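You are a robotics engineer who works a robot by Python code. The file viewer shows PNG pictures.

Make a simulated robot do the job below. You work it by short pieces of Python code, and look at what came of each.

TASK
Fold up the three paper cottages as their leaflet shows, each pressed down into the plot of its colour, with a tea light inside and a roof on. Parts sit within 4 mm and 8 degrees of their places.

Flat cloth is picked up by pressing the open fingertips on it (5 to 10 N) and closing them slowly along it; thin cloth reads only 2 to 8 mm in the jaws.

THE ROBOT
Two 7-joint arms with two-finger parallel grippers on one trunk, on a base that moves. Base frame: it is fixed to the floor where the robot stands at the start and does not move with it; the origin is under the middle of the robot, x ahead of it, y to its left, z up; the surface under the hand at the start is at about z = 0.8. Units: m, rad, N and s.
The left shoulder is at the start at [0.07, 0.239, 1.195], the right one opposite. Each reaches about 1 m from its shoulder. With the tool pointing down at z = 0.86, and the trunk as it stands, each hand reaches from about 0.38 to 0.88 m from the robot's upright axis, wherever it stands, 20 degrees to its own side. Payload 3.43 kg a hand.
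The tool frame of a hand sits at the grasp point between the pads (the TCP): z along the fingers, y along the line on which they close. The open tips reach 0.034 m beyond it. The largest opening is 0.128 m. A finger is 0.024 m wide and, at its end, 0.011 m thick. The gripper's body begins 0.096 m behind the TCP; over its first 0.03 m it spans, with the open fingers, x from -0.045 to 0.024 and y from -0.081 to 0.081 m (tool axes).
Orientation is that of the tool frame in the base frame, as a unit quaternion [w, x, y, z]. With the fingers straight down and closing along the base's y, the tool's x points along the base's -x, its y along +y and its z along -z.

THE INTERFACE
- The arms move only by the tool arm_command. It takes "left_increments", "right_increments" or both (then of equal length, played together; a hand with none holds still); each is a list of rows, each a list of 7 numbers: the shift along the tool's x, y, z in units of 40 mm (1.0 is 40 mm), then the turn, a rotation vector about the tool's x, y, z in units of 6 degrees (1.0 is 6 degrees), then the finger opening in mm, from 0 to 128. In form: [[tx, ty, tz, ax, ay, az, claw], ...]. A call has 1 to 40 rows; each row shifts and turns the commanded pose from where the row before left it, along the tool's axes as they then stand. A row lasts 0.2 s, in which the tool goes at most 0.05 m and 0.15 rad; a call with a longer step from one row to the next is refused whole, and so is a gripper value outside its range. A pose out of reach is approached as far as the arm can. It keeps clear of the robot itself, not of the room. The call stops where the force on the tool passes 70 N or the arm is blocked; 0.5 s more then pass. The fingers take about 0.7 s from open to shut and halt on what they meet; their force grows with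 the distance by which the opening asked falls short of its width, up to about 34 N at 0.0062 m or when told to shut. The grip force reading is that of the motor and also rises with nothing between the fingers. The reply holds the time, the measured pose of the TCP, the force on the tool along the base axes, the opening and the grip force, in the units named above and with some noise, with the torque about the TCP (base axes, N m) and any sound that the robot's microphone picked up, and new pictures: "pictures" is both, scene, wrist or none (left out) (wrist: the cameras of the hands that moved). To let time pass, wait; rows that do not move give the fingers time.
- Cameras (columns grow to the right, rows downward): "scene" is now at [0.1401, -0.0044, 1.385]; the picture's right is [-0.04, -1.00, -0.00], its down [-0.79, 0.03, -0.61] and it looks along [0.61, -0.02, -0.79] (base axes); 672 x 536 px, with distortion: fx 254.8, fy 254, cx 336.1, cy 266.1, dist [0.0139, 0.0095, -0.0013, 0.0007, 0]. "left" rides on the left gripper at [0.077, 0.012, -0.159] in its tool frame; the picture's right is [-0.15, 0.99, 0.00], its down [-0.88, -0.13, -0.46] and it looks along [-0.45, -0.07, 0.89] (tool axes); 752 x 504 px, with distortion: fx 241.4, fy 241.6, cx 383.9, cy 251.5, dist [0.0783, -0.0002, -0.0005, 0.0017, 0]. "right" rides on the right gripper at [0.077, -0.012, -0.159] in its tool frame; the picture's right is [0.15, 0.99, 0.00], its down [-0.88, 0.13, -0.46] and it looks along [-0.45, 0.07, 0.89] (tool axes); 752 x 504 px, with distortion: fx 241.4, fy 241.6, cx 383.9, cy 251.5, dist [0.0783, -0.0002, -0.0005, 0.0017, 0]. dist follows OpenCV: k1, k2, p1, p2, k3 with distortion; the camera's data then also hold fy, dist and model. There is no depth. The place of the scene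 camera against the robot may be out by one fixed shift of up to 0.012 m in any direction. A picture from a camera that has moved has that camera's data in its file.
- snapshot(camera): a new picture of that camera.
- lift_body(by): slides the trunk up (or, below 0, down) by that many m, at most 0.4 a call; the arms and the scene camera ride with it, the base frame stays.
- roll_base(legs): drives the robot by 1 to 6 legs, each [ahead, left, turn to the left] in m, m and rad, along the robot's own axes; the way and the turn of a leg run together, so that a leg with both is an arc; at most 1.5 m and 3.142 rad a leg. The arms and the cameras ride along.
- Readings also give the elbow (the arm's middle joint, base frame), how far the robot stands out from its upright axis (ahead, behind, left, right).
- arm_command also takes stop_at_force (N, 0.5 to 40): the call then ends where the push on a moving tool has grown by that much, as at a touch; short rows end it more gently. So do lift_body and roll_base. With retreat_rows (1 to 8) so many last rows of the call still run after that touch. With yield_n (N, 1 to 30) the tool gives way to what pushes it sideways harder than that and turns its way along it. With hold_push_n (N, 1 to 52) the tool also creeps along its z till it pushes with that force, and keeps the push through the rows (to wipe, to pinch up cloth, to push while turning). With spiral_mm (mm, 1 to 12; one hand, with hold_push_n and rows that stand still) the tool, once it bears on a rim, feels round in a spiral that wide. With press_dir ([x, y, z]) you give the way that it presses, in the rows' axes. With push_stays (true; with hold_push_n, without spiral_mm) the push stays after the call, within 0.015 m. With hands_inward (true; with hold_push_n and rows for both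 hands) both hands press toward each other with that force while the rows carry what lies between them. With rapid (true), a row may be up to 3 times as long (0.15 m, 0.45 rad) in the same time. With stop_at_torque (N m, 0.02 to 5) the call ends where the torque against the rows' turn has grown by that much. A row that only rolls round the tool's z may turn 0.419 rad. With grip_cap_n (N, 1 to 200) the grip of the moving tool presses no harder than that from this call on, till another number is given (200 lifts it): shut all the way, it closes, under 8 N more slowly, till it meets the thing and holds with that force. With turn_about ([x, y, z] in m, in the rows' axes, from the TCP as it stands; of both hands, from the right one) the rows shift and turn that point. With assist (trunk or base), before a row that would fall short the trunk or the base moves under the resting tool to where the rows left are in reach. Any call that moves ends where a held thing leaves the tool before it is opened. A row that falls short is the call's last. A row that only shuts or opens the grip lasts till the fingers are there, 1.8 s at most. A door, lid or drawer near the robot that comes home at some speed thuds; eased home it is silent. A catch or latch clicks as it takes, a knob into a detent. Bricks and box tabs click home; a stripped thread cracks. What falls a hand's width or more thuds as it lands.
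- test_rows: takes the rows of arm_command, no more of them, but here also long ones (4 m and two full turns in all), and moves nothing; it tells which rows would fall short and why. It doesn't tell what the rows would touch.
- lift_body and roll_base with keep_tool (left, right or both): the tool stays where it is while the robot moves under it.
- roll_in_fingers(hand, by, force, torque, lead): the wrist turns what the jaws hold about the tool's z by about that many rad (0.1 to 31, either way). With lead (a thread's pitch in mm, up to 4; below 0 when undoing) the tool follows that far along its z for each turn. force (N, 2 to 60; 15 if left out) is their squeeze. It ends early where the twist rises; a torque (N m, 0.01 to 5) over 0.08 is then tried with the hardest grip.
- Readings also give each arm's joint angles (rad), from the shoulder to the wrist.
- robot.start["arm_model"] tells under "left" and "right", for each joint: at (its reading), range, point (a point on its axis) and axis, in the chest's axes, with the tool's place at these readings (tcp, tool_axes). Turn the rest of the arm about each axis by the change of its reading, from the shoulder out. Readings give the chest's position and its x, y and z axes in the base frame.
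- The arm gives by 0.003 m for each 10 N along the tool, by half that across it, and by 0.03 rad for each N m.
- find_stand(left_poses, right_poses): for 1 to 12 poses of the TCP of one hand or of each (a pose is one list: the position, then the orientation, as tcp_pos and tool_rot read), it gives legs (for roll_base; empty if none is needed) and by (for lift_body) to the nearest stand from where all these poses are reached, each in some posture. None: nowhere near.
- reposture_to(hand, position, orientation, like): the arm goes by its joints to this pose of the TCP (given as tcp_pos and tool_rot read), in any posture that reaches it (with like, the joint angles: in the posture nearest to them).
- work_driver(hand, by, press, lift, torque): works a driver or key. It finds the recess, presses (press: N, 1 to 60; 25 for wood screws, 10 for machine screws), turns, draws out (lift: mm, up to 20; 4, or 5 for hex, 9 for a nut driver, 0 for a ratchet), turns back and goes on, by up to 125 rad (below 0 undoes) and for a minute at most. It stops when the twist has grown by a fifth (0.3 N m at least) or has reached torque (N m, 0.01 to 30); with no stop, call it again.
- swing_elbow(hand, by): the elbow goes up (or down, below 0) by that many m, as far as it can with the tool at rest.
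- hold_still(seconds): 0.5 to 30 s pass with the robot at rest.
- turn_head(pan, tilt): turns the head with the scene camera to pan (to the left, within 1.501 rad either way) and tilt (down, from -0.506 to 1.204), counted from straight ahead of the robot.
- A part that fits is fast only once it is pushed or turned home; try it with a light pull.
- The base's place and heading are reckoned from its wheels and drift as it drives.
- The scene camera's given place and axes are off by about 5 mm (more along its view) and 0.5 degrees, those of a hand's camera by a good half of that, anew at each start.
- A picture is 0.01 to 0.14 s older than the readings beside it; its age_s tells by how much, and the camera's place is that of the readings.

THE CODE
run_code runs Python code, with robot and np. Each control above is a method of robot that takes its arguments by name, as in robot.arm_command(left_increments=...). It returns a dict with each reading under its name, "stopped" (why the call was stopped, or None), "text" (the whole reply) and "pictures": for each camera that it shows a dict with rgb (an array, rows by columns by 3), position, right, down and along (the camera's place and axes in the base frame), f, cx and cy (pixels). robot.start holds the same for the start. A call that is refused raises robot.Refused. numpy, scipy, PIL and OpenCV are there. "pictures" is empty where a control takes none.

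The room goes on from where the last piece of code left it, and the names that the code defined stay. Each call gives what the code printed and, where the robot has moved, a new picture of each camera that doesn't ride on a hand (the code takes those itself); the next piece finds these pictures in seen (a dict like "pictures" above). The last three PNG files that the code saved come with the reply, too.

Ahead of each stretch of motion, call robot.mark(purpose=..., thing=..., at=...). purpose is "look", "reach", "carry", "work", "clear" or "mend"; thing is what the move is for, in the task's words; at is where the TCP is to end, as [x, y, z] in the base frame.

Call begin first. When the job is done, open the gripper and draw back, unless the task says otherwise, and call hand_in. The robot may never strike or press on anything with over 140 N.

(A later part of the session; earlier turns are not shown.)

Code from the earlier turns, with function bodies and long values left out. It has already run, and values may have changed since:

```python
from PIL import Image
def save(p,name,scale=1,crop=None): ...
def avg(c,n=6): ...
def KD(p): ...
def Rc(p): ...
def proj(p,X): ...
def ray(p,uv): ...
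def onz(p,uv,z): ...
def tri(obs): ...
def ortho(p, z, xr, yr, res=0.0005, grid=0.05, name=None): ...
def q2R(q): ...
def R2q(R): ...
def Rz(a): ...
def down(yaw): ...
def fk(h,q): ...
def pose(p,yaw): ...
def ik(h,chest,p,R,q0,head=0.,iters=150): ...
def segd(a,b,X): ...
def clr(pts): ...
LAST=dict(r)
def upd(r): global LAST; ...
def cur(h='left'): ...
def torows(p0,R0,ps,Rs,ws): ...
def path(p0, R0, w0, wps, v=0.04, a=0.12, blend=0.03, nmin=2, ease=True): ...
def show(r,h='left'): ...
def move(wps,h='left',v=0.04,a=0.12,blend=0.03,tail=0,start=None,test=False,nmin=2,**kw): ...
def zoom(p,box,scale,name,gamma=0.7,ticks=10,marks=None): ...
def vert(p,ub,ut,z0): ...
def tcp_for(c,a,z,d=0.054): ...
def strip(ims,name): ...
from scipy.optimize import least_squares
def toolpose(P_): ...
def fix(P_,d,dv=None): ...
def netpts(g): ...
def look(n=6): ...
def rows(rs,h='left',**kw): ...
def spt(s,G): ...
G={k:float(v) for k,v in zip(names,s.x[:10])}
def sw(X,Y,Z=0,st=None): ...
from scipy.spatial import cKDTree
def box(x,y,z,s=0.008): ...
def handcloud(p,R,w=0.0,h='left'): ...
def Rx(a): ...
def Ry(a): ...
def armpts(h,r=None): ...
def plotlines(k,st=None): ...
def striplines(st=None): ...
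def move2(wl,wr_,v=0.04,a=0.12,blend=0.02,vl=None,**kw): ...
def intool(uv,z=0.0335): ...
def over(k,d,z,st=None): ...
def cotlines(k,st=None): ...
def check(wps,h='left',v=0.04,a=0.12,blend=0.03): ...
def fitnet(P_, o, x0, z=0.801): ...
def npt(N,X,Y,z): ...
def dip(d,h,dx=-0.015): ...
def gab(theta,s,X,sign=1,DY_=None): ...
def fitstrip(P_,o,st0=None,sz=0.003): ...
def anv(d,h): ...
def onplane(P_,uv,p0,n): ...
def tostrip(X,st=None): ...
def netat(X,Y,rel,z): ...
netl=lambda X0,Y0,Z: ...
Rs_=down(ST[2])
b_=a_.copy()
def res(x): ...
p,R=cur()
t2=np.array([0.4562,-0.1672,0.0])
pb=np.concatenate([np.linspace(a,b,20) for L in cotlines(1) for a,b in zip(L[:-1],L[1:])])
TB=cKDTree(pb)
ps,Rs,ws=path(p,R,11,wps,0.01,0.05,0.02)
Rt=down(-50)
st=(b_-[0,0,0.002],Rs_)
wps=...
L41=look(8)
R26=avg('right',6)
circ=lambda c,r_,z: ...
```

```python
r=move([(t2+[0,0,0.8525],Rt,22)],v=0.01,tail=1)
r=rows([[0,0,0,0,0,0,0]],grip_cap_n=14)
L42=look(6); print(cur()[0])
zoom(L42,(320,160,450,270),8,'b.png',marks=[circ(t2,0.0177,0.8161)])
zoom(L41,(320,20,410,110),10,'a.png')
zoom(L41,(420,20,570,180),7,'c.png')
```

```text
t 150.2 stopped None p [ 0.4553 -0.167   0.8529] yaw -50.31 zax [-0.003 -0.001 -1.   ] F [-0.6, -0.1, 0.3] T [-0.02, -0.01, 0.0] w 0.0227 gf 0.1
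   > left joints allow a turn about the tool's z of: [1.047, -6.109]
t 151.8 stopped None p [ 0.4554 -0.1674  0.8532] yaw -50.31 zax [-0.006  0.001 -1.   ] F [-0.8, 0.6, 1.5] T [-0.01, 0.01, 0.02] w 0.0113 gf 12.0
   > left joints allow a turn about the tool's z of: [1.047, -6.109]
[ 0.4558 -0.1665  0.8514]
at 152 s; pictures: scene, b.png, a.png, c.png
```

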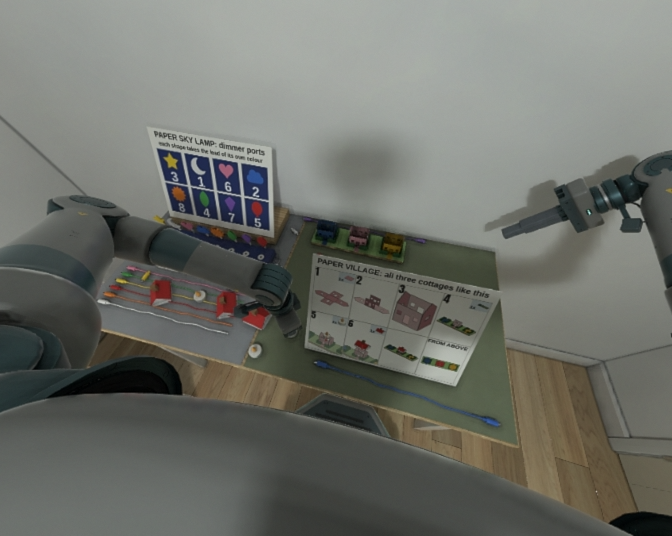

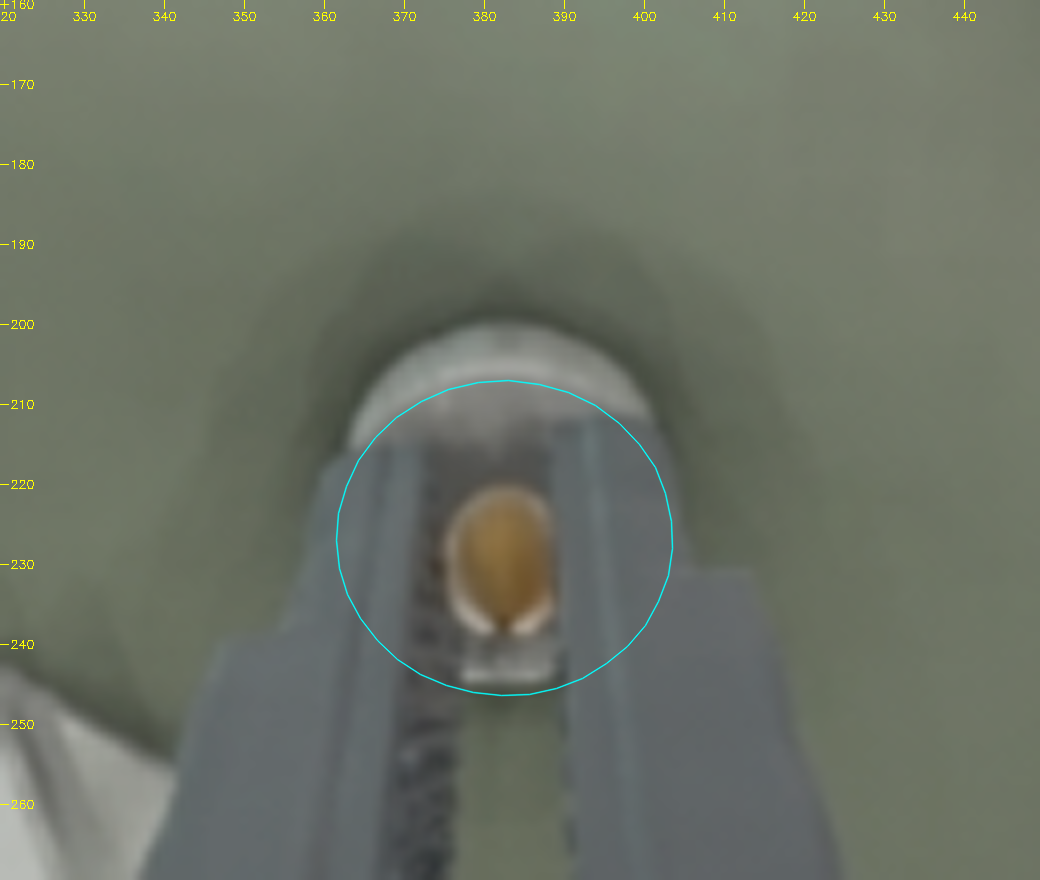

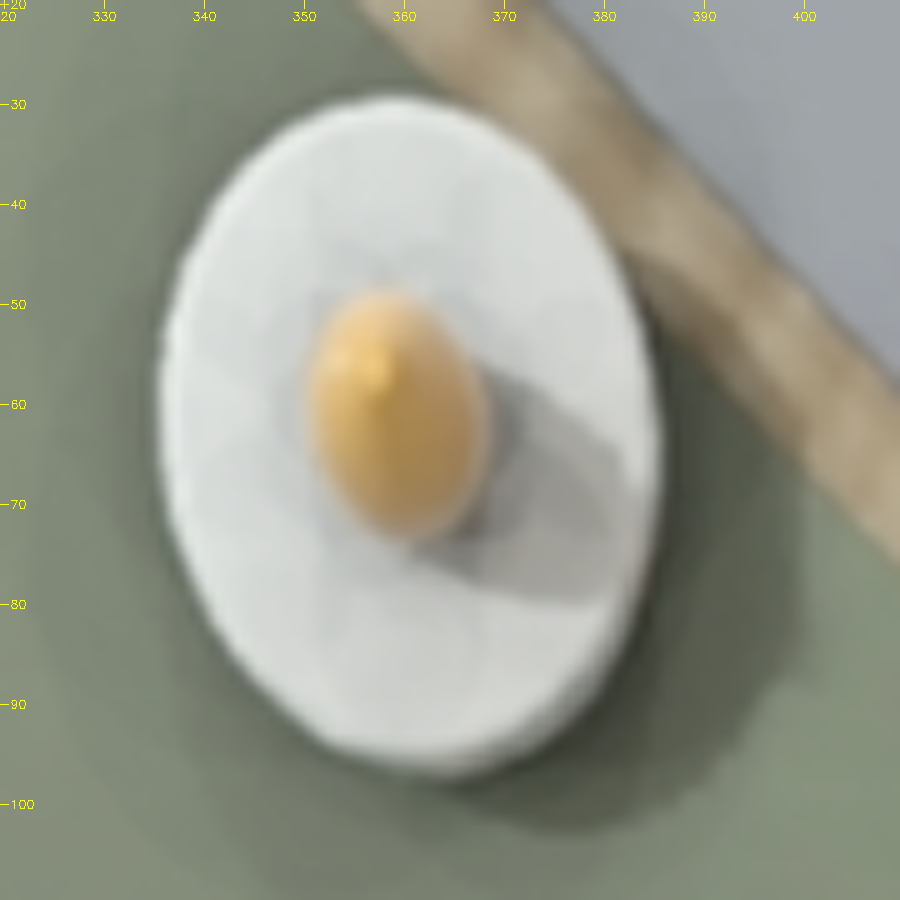

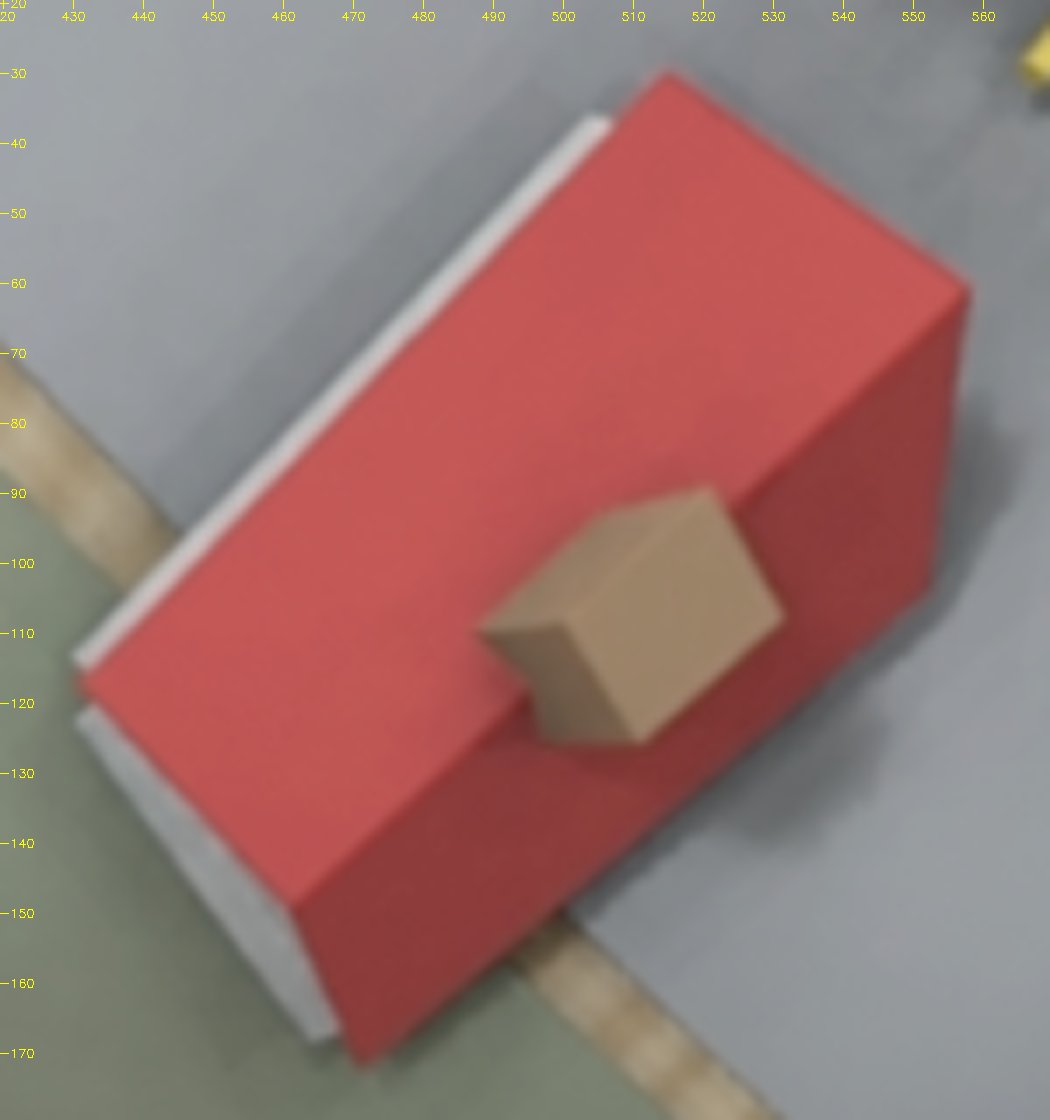

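```python
print(intool([(382.5,205),(382.5,244.7)],0.0362), intool([(382.5,199.5)],0.0513))
wps=[(t2+[0,0.002,0.885],Rt,0),(np.array([0.456,-0.14,0.93]),Rt,0),(np.array([0.54,-0.10,0.97]),down(-45),0),(np.array([0.70,-0.135,0.975]),down(-20),0),(np.array([0.755,-0.30,0.965]),Rs_,0),(over(-1,0.02,0.955),Rs_,0),(over(-1,0,0.935),Rs_,0)]
check(wps,v=0.035,blend=0.02)
```

```text
[[ 0.018   0.0026  0.0362]
 [-0.0172 -0.0026  0.0362]] [[0.0184 0.0026 0.0513]]
min clearance: leaflet, poster, wall, other hand, arm axis-leaflet, arm axis-poster [0.022 0.125 0.044 0.183 0.12  0.265] ik err 0.0002 q [ 1.29 -0.05 -1.59  0.76 -1.77  1.37 -2.33]
23 every row is in reach
at 152 s; pictures: scene
```

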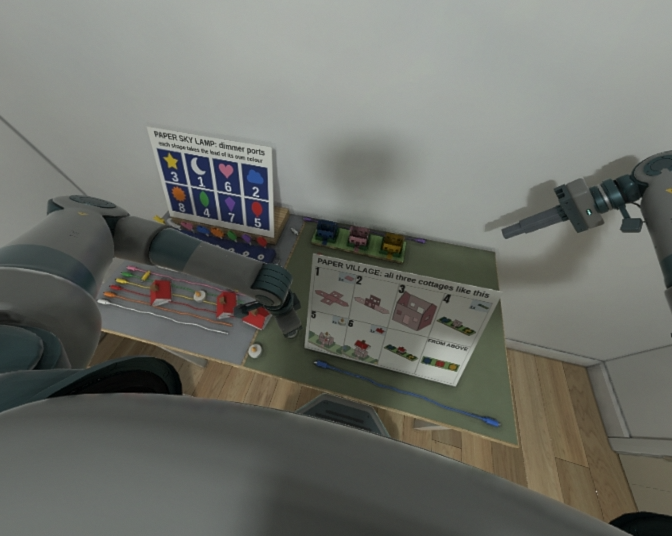

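```python
robot.mark(purpose='carry',thing='tea light',at=list(map(float,over(-1,0,0.865))))
r=move(wps,v=0.033,blend=0.02,tail=1)
L43=look(8); p,R=cur(); print(p,tostrip(p))
zoom(L43,(280,120,600,330),4,'a.png',marks=striplines()+cotlines(-1))
zoom(L43,(320,150,450,280),8,'b.png')
```

```text
t 158.2 stopped None p [ 0.8097 -0.4478  0.9353] yaw -6.65 zax [ 0.004  0.006 -1.   ] F [-0.1, -1.0, 0.1] T [-0.02, 0.01, -0.02] w 0.0113 gf 12.3
   > left joints allow a turn about the tool's z of: [0.524, -5.411]
[ 0.8099 -0.4476  0.9345] [ 0.0013 -0.1216  0.1223]
at 158 s; pictures: scene, a.png, b.png
```

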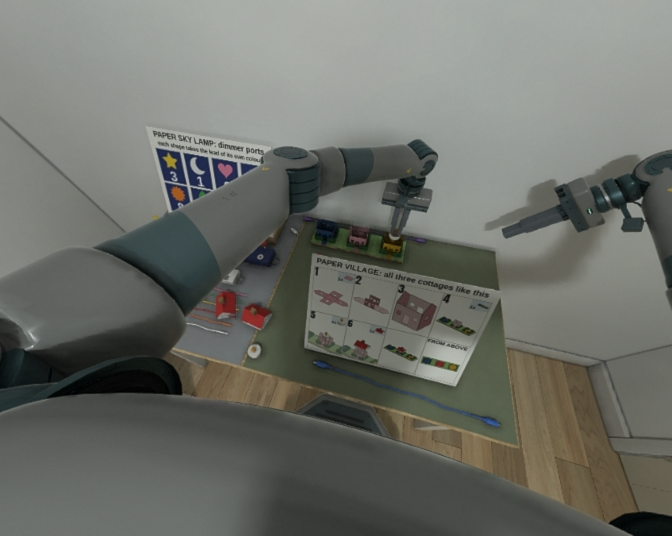

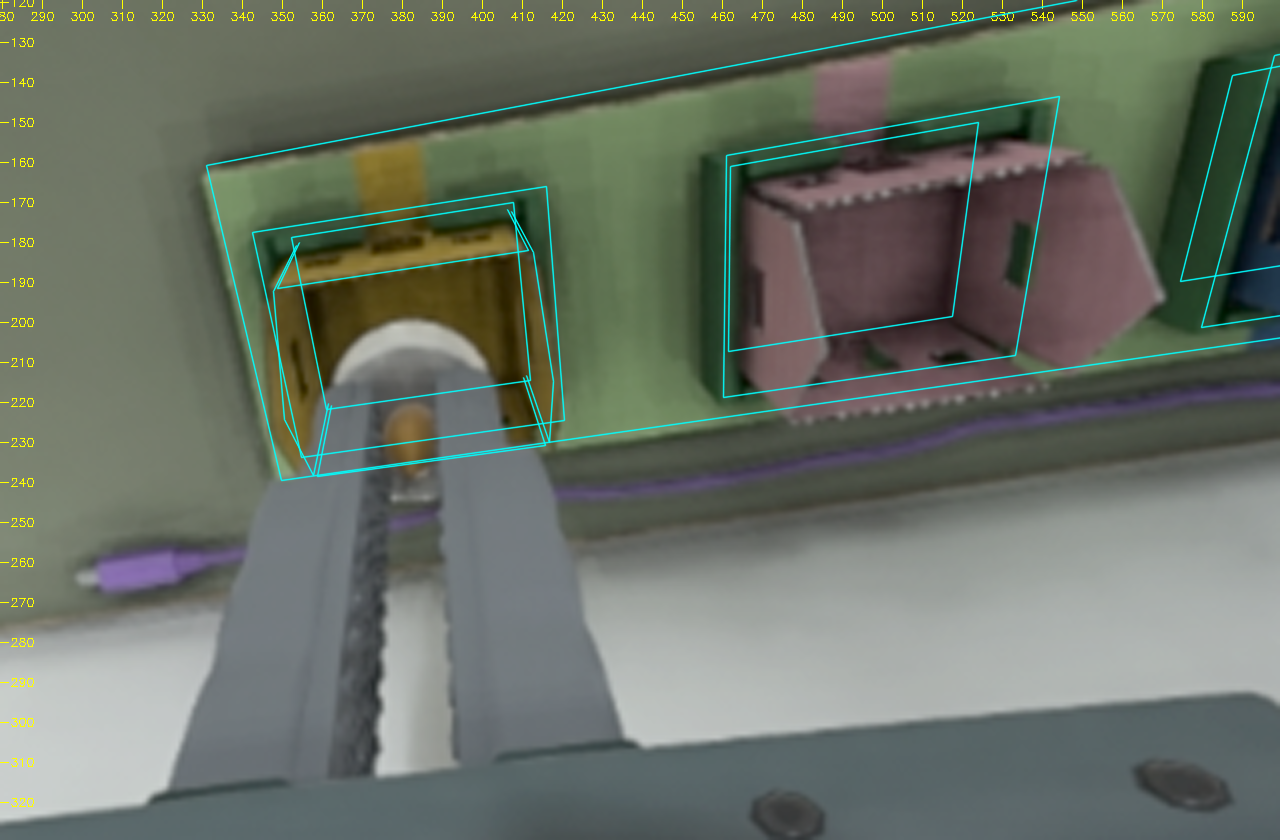

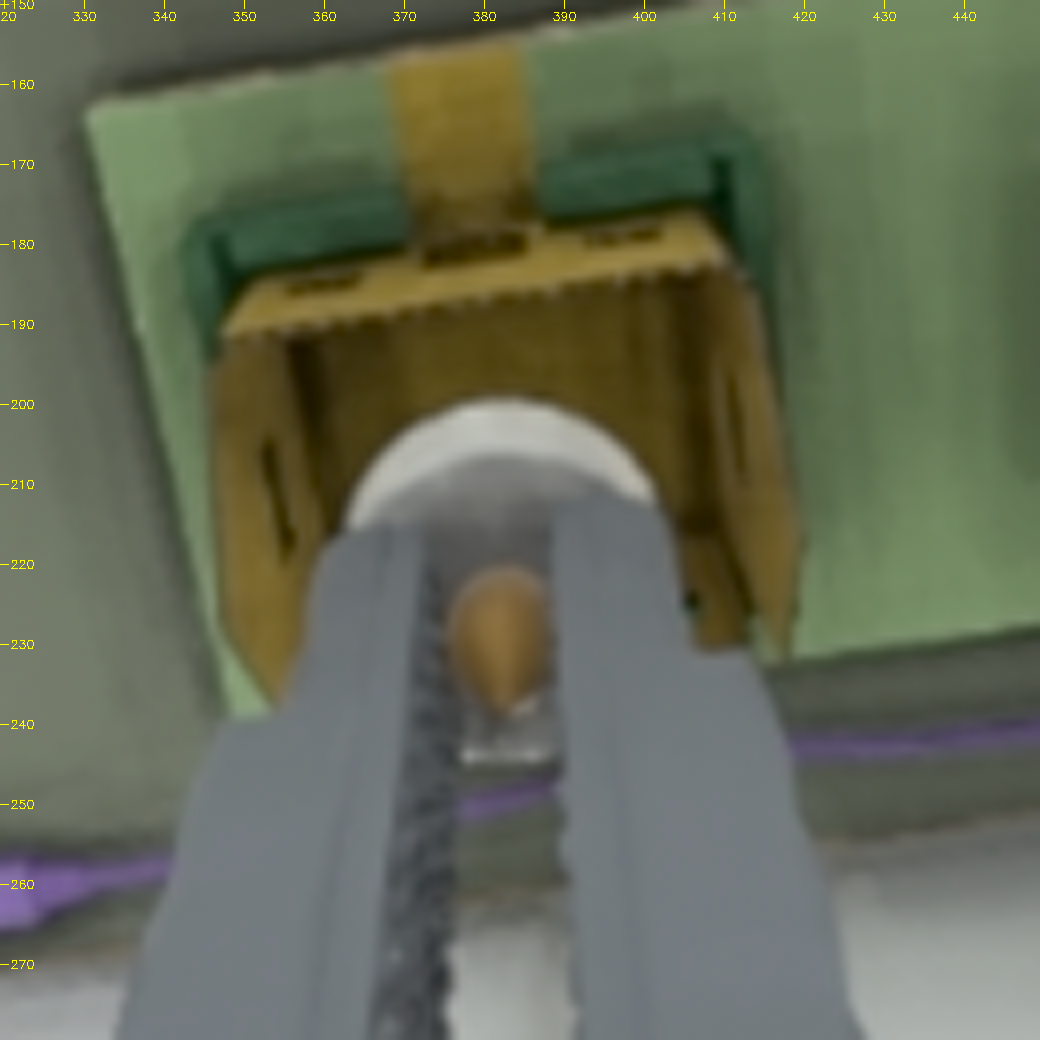

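```python
o={'-SX,-SY,0':(330.5,163.5),'-SX,-P-g,0':(368,157.7),'-SX,-P+g,0':(384.7,155),'-ox,-P-oy,H':(342.5,179),'-ox,-P+oy,H':(415.3,168),'-SX,-g,0':(483,136.5),'-SX,g,0':(502,132.7),'-ox,-oy,0':(455,158.3),'ox,-oy,H':(460,220)}
x=fitstrip(L43,o)
X=np.array([sw(*spt(s,G),st=x[:3]) for s in o])+[0,0,x[3]]; print((proj(L43,X)-np.array(list(o.values()))).round(1).tolist())
print(tostrip(cur()[0],x[:3]))
dz=np.array([0,0,x[3]])
zoom(L43,(320,120,580,260),5,'a.png',marks=[[np.array(q)+dz for q in L] for L in striplines(x[:3])+cotlines(-1,x[:3])+cotlines(0,x[:3])])
print(tostrip(onz(L43,[(347.5,190.7),(410.5,182),(346,195),(414,185.5)],G['zs']+x[3]+0.0532),x[:3]), tostrip(onz(L43,[(347.3,227),(419.7,216.5)],G['zs']+x[3]+0.0745),x[:3]))
```

```text
strip [ 0.8237 -0.3276 -6.12   -0.001 ] cost 2.6 19
[[0.5, 0.0], [-0.1, -0.2], [0.0, -0.3], [-0.2, 1.0], [-0.1, 0.1], [0.4, 0.1], [0.3, 0.2], [-0.5, -0.5], [-0.2, -0.0]]
[-0.001  -0.1208  0.1223]
[[-0.0271 -0.1491  0.0522]
 [-0.0259 -0.0908  0.0522]
 [-0.0235 -0.1513  0.0522]
 [-0.0223 -0.088   0.0522]] [[-0.0001 -0.1528  0.0735]
 [ 0.0002 -0.0875  0.0735]]
at 158 s; pictures: a.png
```

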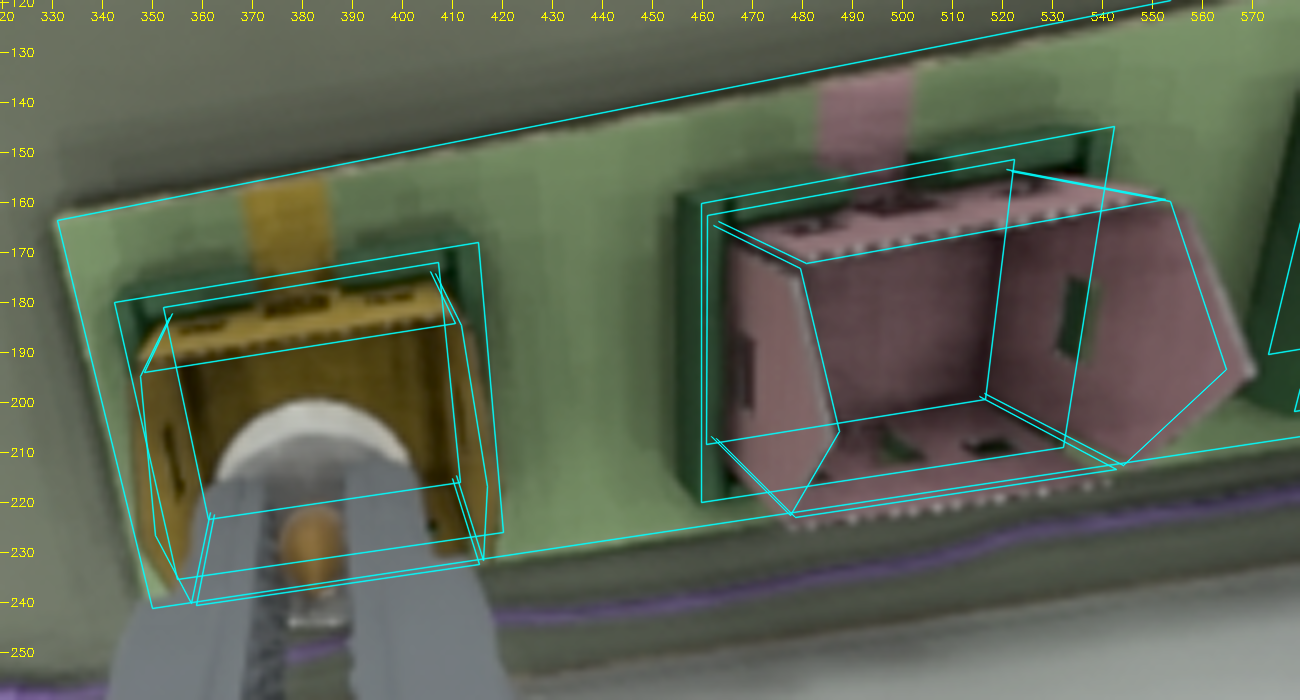

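```python
STy=np.array(x[:3])
tg=sw(0.0004,-G['P'],0,STy); tg[2]=0.8638
a_=tg.copy(); a_[2]=0.915; c_=tg.copy(); c_[2]=0.872
r=move([(a_,Rs_,0),(c_,Rs_,0)],v=0.012,blend=0.005)
r=move([(tg,Rs_,0)],v=0.002,tail=3,stop_at_force=3)
L44=look(8); p,R=cur(); print(p,tostrip(p,STy))
zoom(L44,(300,140,470,300),6,'a.png',marks=plotlines(-1,STy))
```

```text
t 160.4 stopped None p [ 0.8107 -0.4468  0.8727] yaw -6.65 zax [-0.    -0.006 -1.   ] F [0.3, -0.2, -1.1] T [-0.02, 0.01, 0.01] w 0.0112 gf 12.4
   > left joints allow a turn about the tool's z of: [0.524, -5.411]
t 162.6 stopped stopped in row 9 (left hand): the force on the tool changed by as much as was asked; the commanded pose now lies on the row's line, as far along as the tool got p [ 0.8107 -0.4466  0.8656] yaw -6.65 zax [ 0.002 -0.006 -1.   ] F [-0.7, 0.0, 0.0] T [-0.01, -0.01, 0.03] w 0.0113 gf 12.1
   > left joints allow a turn about the tool's z of: [0.524, -5.411]
   > stopped in row 9 (left hand): the force on the tool changed by as much as was asked; the commanded pose now lies on the row's line, as far along as the tool got
[ 0.8137 -0.4475  0.866 ] [ 0.0028 -0.1202  0.0538]
at 163 s; pictures: scene, a.png
```

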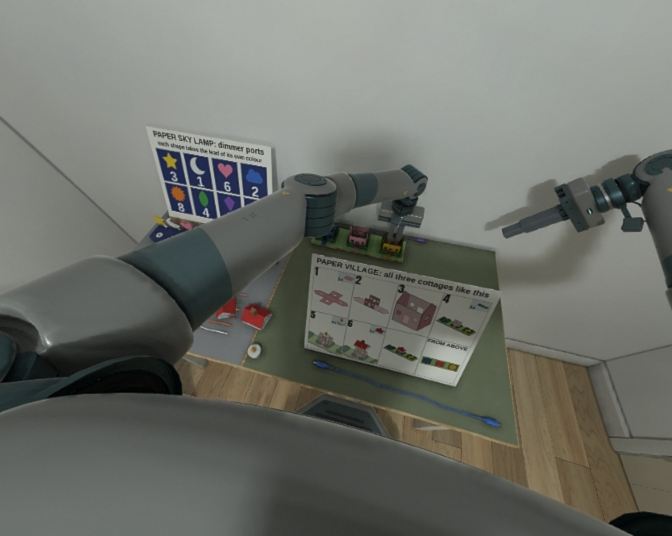

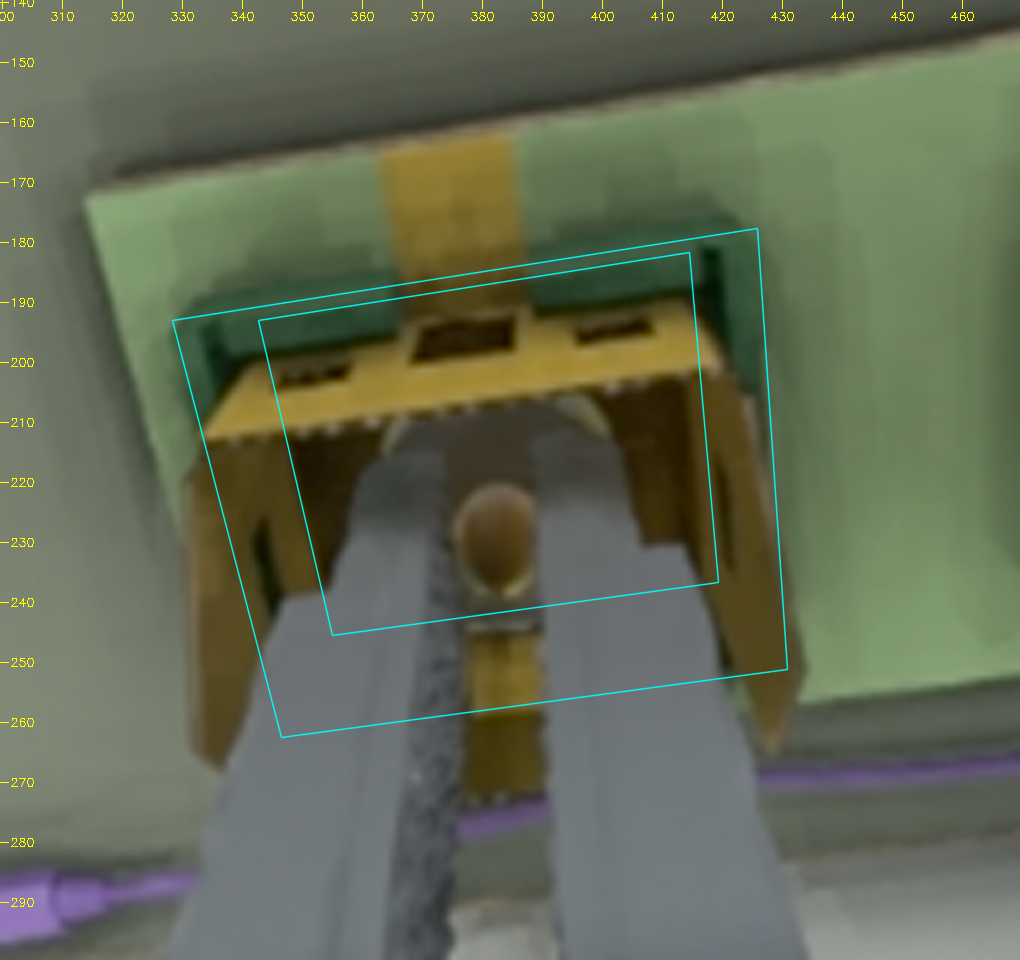

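```python
o={'-SX,-SY,0':(314,173),'-SX,-P-g,0':(362.8,165.3),'-SX,-P+g,0':(384.7,161.7),'-ox,-P-oy,H':(328.5,193.7),'-ox,-P+oy,H':(424.7,179.7),'-ox,-P-oy,0':(332,189.5),'-ox,-P+oy,0':(419.5,176)}
x=fitstrip(L44,o)
X=np.array([sw(*spt(s,G),st=x[:3]) for s in o])+[0,0,x[3]]; print((proj(L44,X)-np.array(list(o.values()))).round(1).tolist())
p,R=cur(); print(tostrip(p+R@[0.0004,0,0.0513],x[:3])-[0,-G['P'],x[3]])
print(tostrip(onz(L44,[(333.5,212.5),(419.7,200.7),(383,272.5)],G['zs']+x[3]+0.0532),x[:3]))
print(tostrip(onz(L44,[(383,258.5)],G['zs']+x[3]+0.03),x[:3]))
```

```text
strip [ 0.8259 -0.3288 -6.2529 -0.0013] cost 6.3 15
[[0.3, -0.3], [-0.5, 0.0], [-0.4, 0.1], [-0.5, 1.4], [-0.2, 0.6], [0.8, -0.5], [1.5, -0.7]]
[0.0006 0.0005 0.0038]
[[-0.027  -0.1483  0.0519]
 [-0.0264 -0.0903  0.0519]
 [ 0.0251 -0.1225  0.0519]]
[[ 0.0258 -0.1227  0.0287]]
at 163 s; pictures: none, as the robot has not moved
```

```python
p,R=cur()
robot.mark(purpose='clear',thing='tea light',at=list(map(float,p+[0,0,0.075])))
r=rows([[0,0,0,0,0,0,19]],grip_cap_n=200)
r=rows([[0,0,-d/0.04,0,0,0,19] for d in (0.004,0.009,0.014,0.018,0.018,0.012)])
L45=look(8); p,R=cur(); print(p)
zoom(L45,(320,140,450,270),8,'a.png')
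def fitcirc(P_,uv,z=0.8161):
    X=onz(P_,uv,z)[:,:2]; s=least_squares(lambda x:np.linalg.norm(X-x[:2],axis=1)-x[2],np.r_[X.mean(0),0.018],x_scale=1e-3); print('circle',s.x,np.abs(s.fun).max().round(4)); return s.x
c=fitcirc(L41,[(335.5,60),(338,46),(346,34),(358,29.3),(370,33),(381,45),(385.5,64),(380,82),(372,91),(360,95),(350,91),(339,78)])
t1=np.array([c[0],c[1],0])
```

```text
t 163.3 stopped None p [ 0.8107 -0.4464  0.8652] yaw -6.65 zax [ 0.002 -0.002 -1.   ] F [0.0, 0.3, -0.3] T [0.0, 0.01, 0.04] w 0.0193 gf 0.1
   > left joints allow a turn about the tool's z of: [0.524, -5.411]
t 165.0 stopped None p [ 0.8111 -0.4481  0.9412] yaw -6.65 zax [ 0.002 -0.002 -1.   ] F [0.2, 0.4, -0.3] T [0.04, 0.01, -0.02] w 0.0193 gf 0.2
   > left joints allow a turn about the tool's z of: [0.698, -5.411]
[ 0.811  -0.4477  0.9401]
circle [ 0.3843 -0.0815  0.0178] 0.0005
at 165 s; pictures: scene, a.png
```

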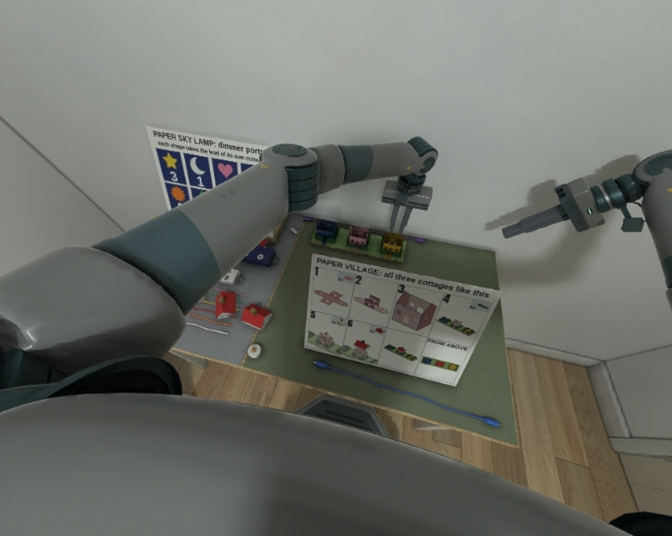

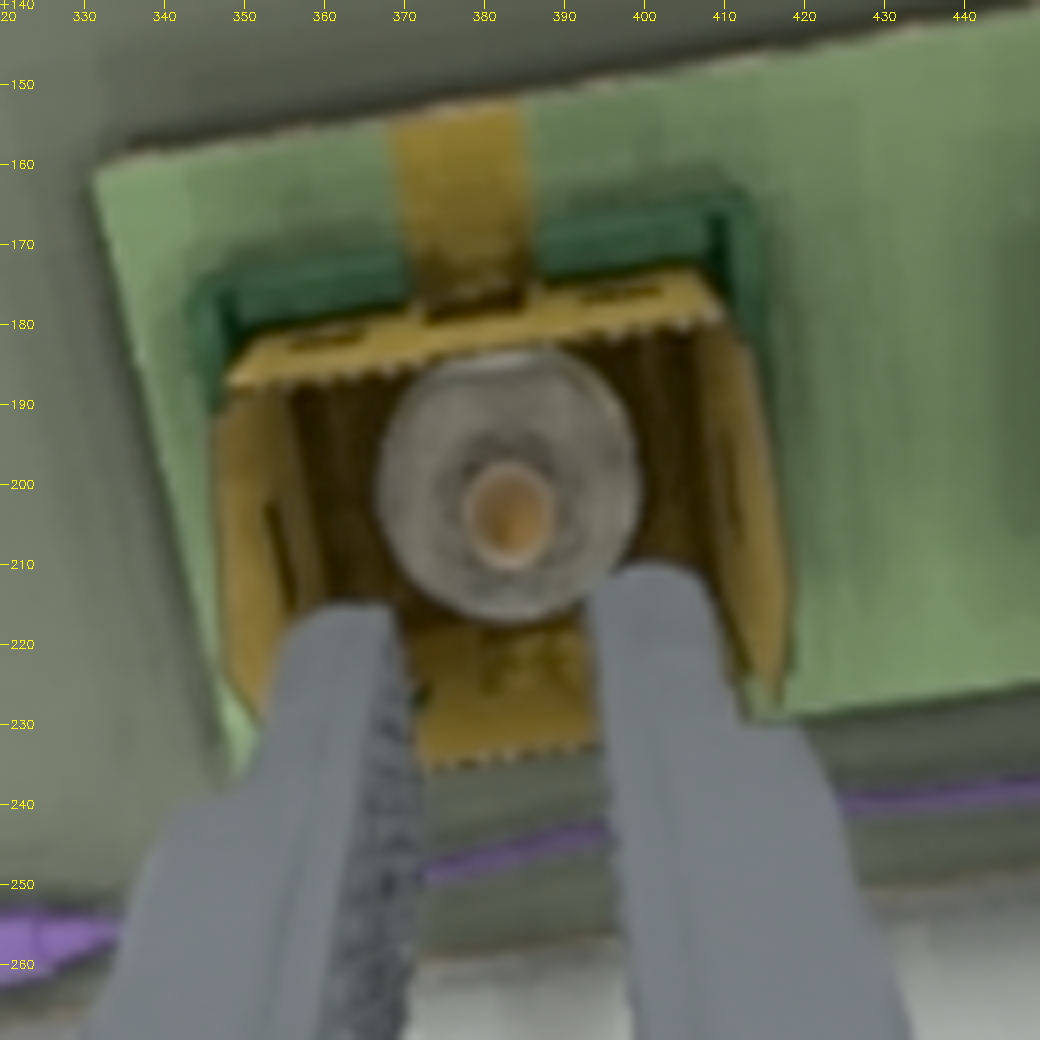

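```python
o={'-SX,-SY,0':(331.3,161),'-SX,-P-g,0':(368.3,155),'-SX,-P+g,0':(384.5,152.3),'-ox,-P-oy,H':(343.3,176.3),'-ox,-P+oy,H':(414.5,165.3)}
x=fitstrip(L45,o,sz=0.001)
c=fitcirc(L45,[(366.7,201),(369,191),(383,185.7),(397,191),(399.5,201),(395,212),(383,217),(371,212)],G['zs']+x[3]+0.0013+0.015)
print('tea light offset',tostrip([c[0],c[1],0],x[:3])[:2]-[0,-G['P']])
print(tostrip(onz(L45,[(348,187.3),(409.7,179),(383,234)],G['zs']+x[3]+0.0532),x[:3]),tostrip(onz(L45,[(347.5,222.5),(418.7,212.5)],G['zs']+x[3]+0.0745),x[:3]))
p,R=cur()
def lean(yaw,t): return down(yaw)@Ry(t)
print(lean(-6.5,10)[:,2])
for yw,t in ((-6.5,0),(-6.5,8),(-6.5,-8),(20,0)):
    Rg=lean(yw,t); tip=t1+[0,0,0.8275]; g=tip-Rg[:,2]*0.025
    wps=[(np.array([0.765,-0.33,0.965]),Rs_,22),(np.array([0.70,-0.135,0.97]),Rs_,24),(np.array([0.54,-0.10,0.955]),Rg,28),(np.array([0.41,-0.085,0.92]),Rg,28),(g+[0,0,0.033],Rg,28),(g,Rg,22)]
    print(yw,t); check(wps,v=0.035,blend=0.02)
```

```text
strip [ 0.8229 -0.3281 -6.1566 -0.0002] cost 1.4 11
circle [ 0.8115 -0.4475  0.0184] 0.0012
tea light offset [ 0.0014 -0.0001]
[[-0.027  -0.1487  0.053 ]
 [-0.0258 -0.0908  0.053 ]
 [ 0.0248 -0.1235  0.053 ]] [[-0.0005 -0.1524  0.0743]
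 [-0.0001 -0.0873  0.0743]]
[-0.1725  0.0197 -0.9848]
-6.5 0
min clearance: leaflet, poster, wall, other hand, arm axis-leaflet, arm axis-poster [0.033 0.131 0.044 0.186 0.176 0.263] ik err 0.0 q [ 0.87  1.09 -1.88  2.42 -2.51  1.27 -1.64]
23 every row is in reach
-6.5 8
min clearance: leaflet, poster, wall, other hand, arm axis-leaflet, arm axis-poster [0.034 0.131 0.044 0.186 0.172 0.263] ik err 0.0 q [ 0.93  1.07 -1.85  2.34 -2.28  1.27 -1.74]
23 every row is in reach
-6.5 -8
min clearance: leaflet, poster, wall, other hand, arm axis-leaflet, arm axis-poster [0.032 0.131 0.044 0.186 0.175 0.263] ik err 0.0 q [ 0.81  1.11 -1.91  2.47 -2.77  1.29 -1.54]
23 left hand would fall short: row 19, 20 (row 19: joint 4 at its end (1 is at the shoulder); short by 0.021 m and 0.0 rad; another posture of the arm reaches the last pose; with assist the robot looks for a place from which the rows are in reach)
20 0
min clearance: leaflet, poster, wall, other hand, arm axis-leaflet, arm axis-poster [0.032 0.131 0.044 0.186 0.176 0.263] ik err 0.0 q [ 0.84  1.1  -1.84  2.42 -2.51  1.28 -1.19]
23 every row is in reach
at 165 s; pictures: scene
```

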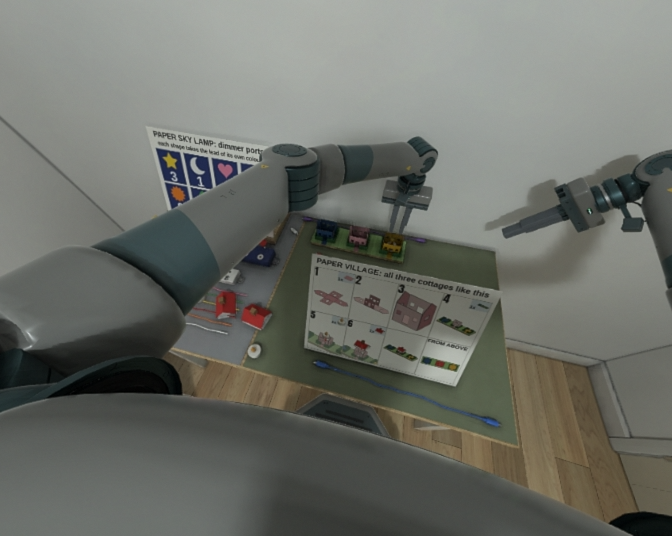

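```python
wps=[(np.array([0.765,-0.33,0.965]),Rs_,22),(np.array([0.70,-0.13,0.97]),Rs_,24),(np.array([0.54,-0.095,0.955]),Rs_,28),(np.array([0.41,-0.085,0.92]),Rs_,28),(t1+[0,0,0.884],Rs_,28)]
move(wps,v=0.036,blend=0.02,test=True)
robot.mark(purpose='reach',thing='tea light',at=list(map(float,t1+[0,0,0.8525])))
r=move(wps,v=0.036,blend=0.02,tail=1)
L46=look(8); print(cur()[0])
Image.fromarray(L46['rgb']).save('a.png')
zoom(L46,(320,150,450,260),8,'b.png',marks=[circ(t1,0.0177,0.8161)])
```

```text
21 every row is in reach
t 170.4 stopped None p [ 0.3827 -0.0759  0.881 ] yaw -6.54 zax [ 0.  0. -1.] F [-0.6, -0.3, -0.2] T [-0.03, 0.0, -0.01] w 0.0282 gf 0.0
   > left joints allow a turn about the tool's z of: [1.745, -5.585]
[ 0.384  -0.0778  0.8825]
at 170 s; pictures: scene, a.png, b.png
```

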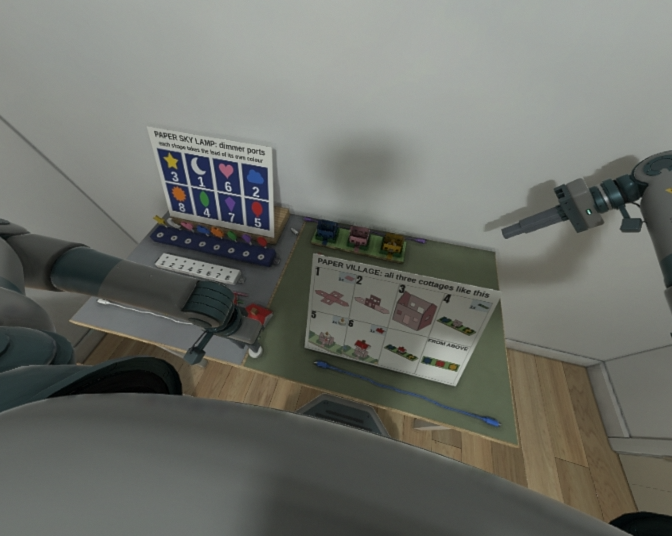

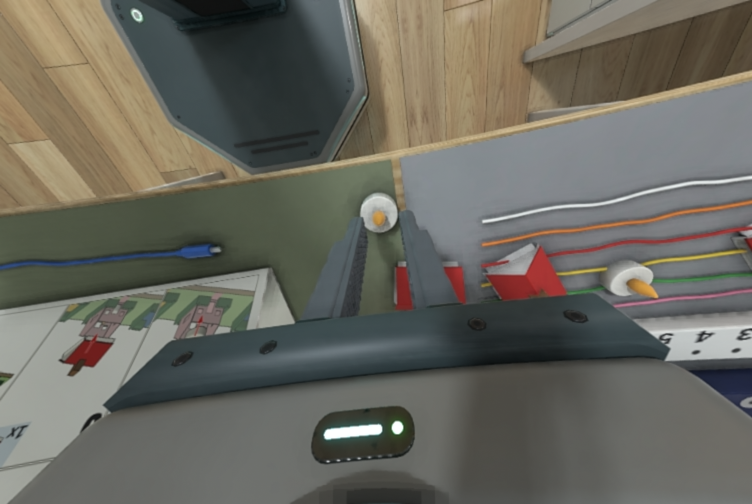

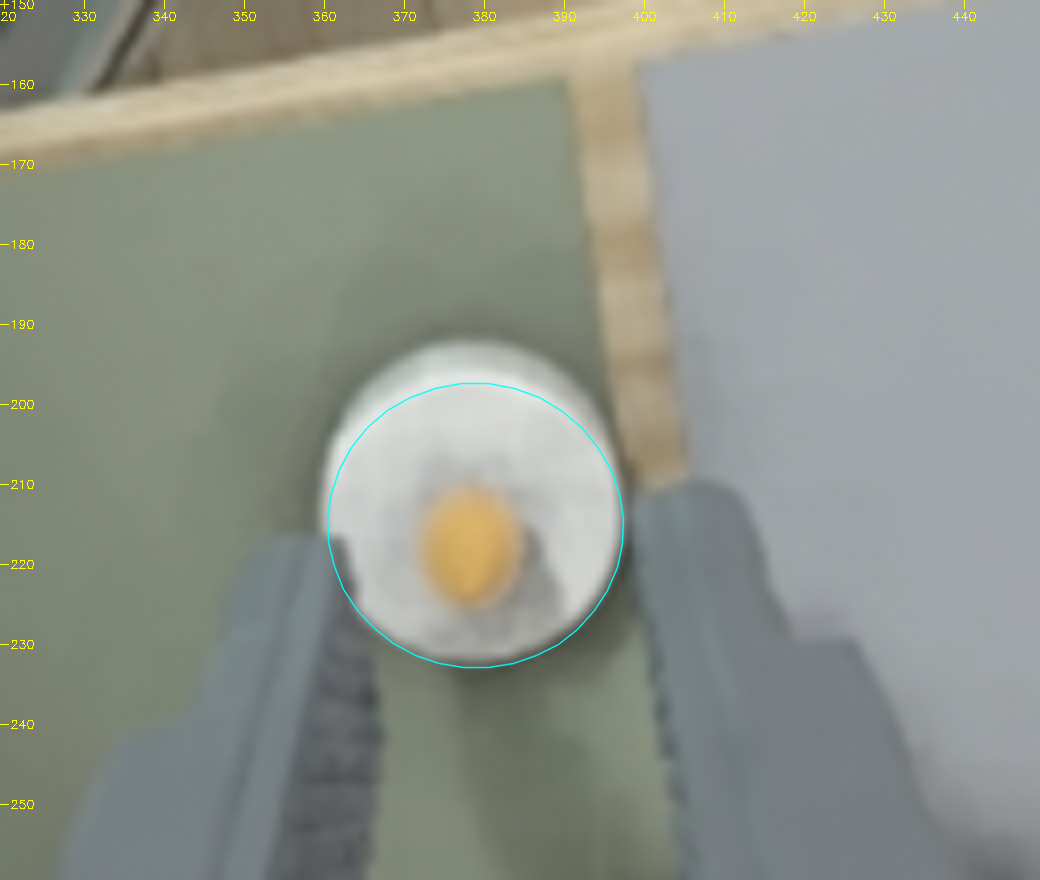

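```python
c=fitcirc(L46,[(359.6,213),(363,202),(378,196),(393,202),(397.2,214),(392,227),(378.5,232),(366,227)])
t1=np.array([c[0],c[1],0]); p,R=cur(); print(LAST['left_joint angles'])
tg=t1+[0,0,0.8525]; tg[:2]=(tg[:2]*0.6+p[:2]*0.4)
r=move([(tg,Rs_,24)],v=0.01,tail=1)
L47=look(8); print(cur()[0],LAST['left_joint angles'])
zoom(L47,(320,160,450,270),8,'b.png',marks=[circ(t1,0.0177,0.8161)])
```

```text
circle [ 0.3828 -0.0816  0.0181] 0.0006
[0.883, 1.134, -1.824, 2.491, -2.471, 1.328, -1.651]
t 172.2 stopped None p [ 0.3847 -0.0816  0.8526] yaw -6.65 zax [ 0.004 -0.    -1.   ] F [0.0, -0.6, 0.3] T [0.03, -0.01, -0.02] w 0.0252 gf 0.1
   > left joints allow a turn about the tool's z of: [1.745, -5.76]
[ 0.3857 -0.0822  0.853 ] [0.857, 1.093, -1.861, 2.424, -2.531, 1.286, -1.632]
at 172 s; pictures: scene, b.png
```

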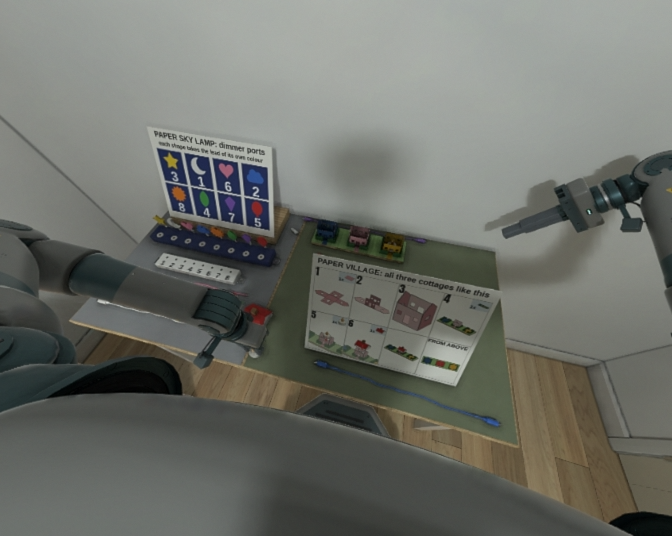

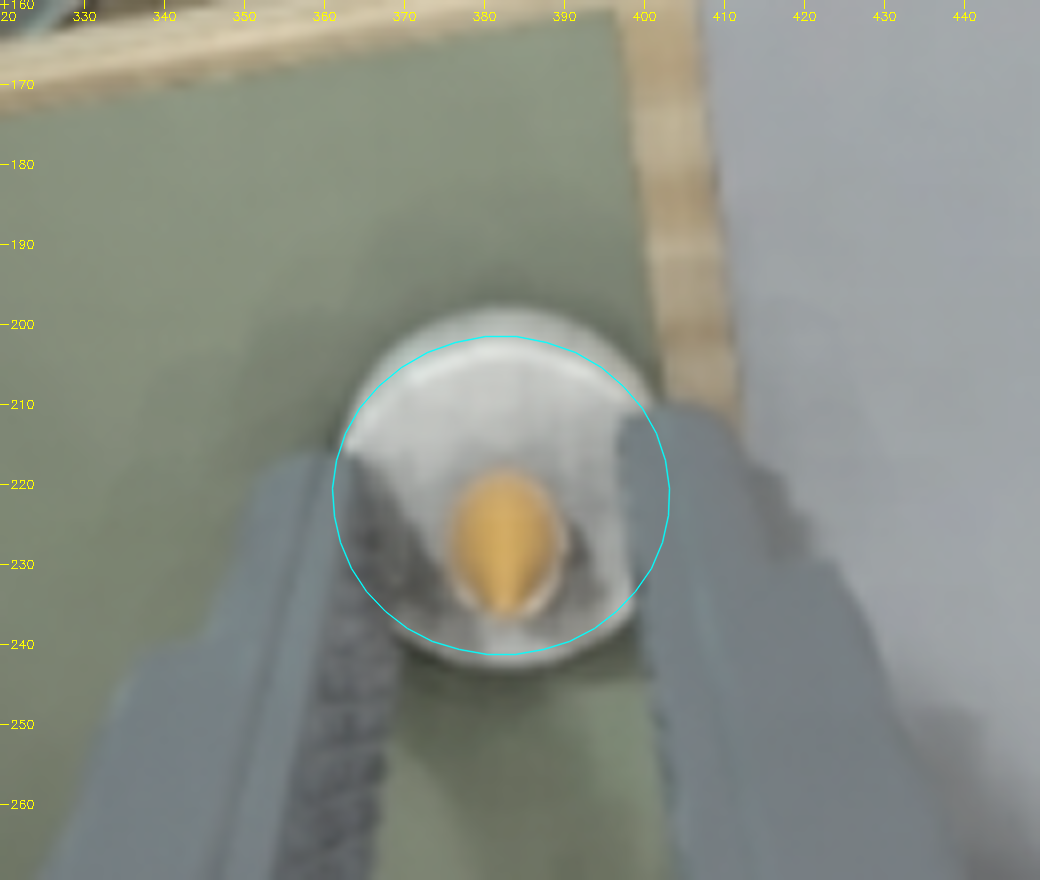

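```python
r=rows([[0,0,0,0,0,0,0]],grip_cap_n=14)
L48=look(6); p,R=cur(); zg1=p[2]; print(p)
ST=(STy+x[:3])/2; print(ST)
wps=[(p+[0.006,0,0.022],Rs_,0),(np.array([0.44,-0.09,0.935]),Rs_,0),(np.array([0.54,-0.095,0.97]),Rs_,0),(np.array([0.70,-0.13,0.975]),Rs_,0),(over(0,0.035,0.958),Rs_,0),(over(0,0,0.935),Rs_,0)]
check(wps,v=0.033,blend=0.02)
zoom(L48,(320,160,450,270),8,'b.png')
zoom(L46,(590,245,680,315),12,'a.png')
zoom(L46,(470,230,590,310),10,'c.png')
```

```text
t 173.5 stopped None p [ 0.3845 -0.0813  0.8529] yaw -6.65 zax [ 0.002 -0.    -1.   ] F [-0.2, 0.3, 2.2] T [0.01, -0.01, 0.0] w 0.011 gf 12.9
   > left joints allow a turn about the tool's z of: [1.745, -5.76]
[ 0.3837 -0.0827  0.8525]
[ 0.8233 -0.3279 -6.1383]
min clearance: leaflet, poster, wall, other hand, arm axis-leaflet, arm axis-poster [0.038 0.128 0.04  0.299 0.188 0.261] ik err 0.0001 q [ 1.29  0.21 -1.6   1.   -1.75  1.36 -2.36]
22 every row is in reach
at 174 s; pictures: scene, b.png, a.png, c.png
```

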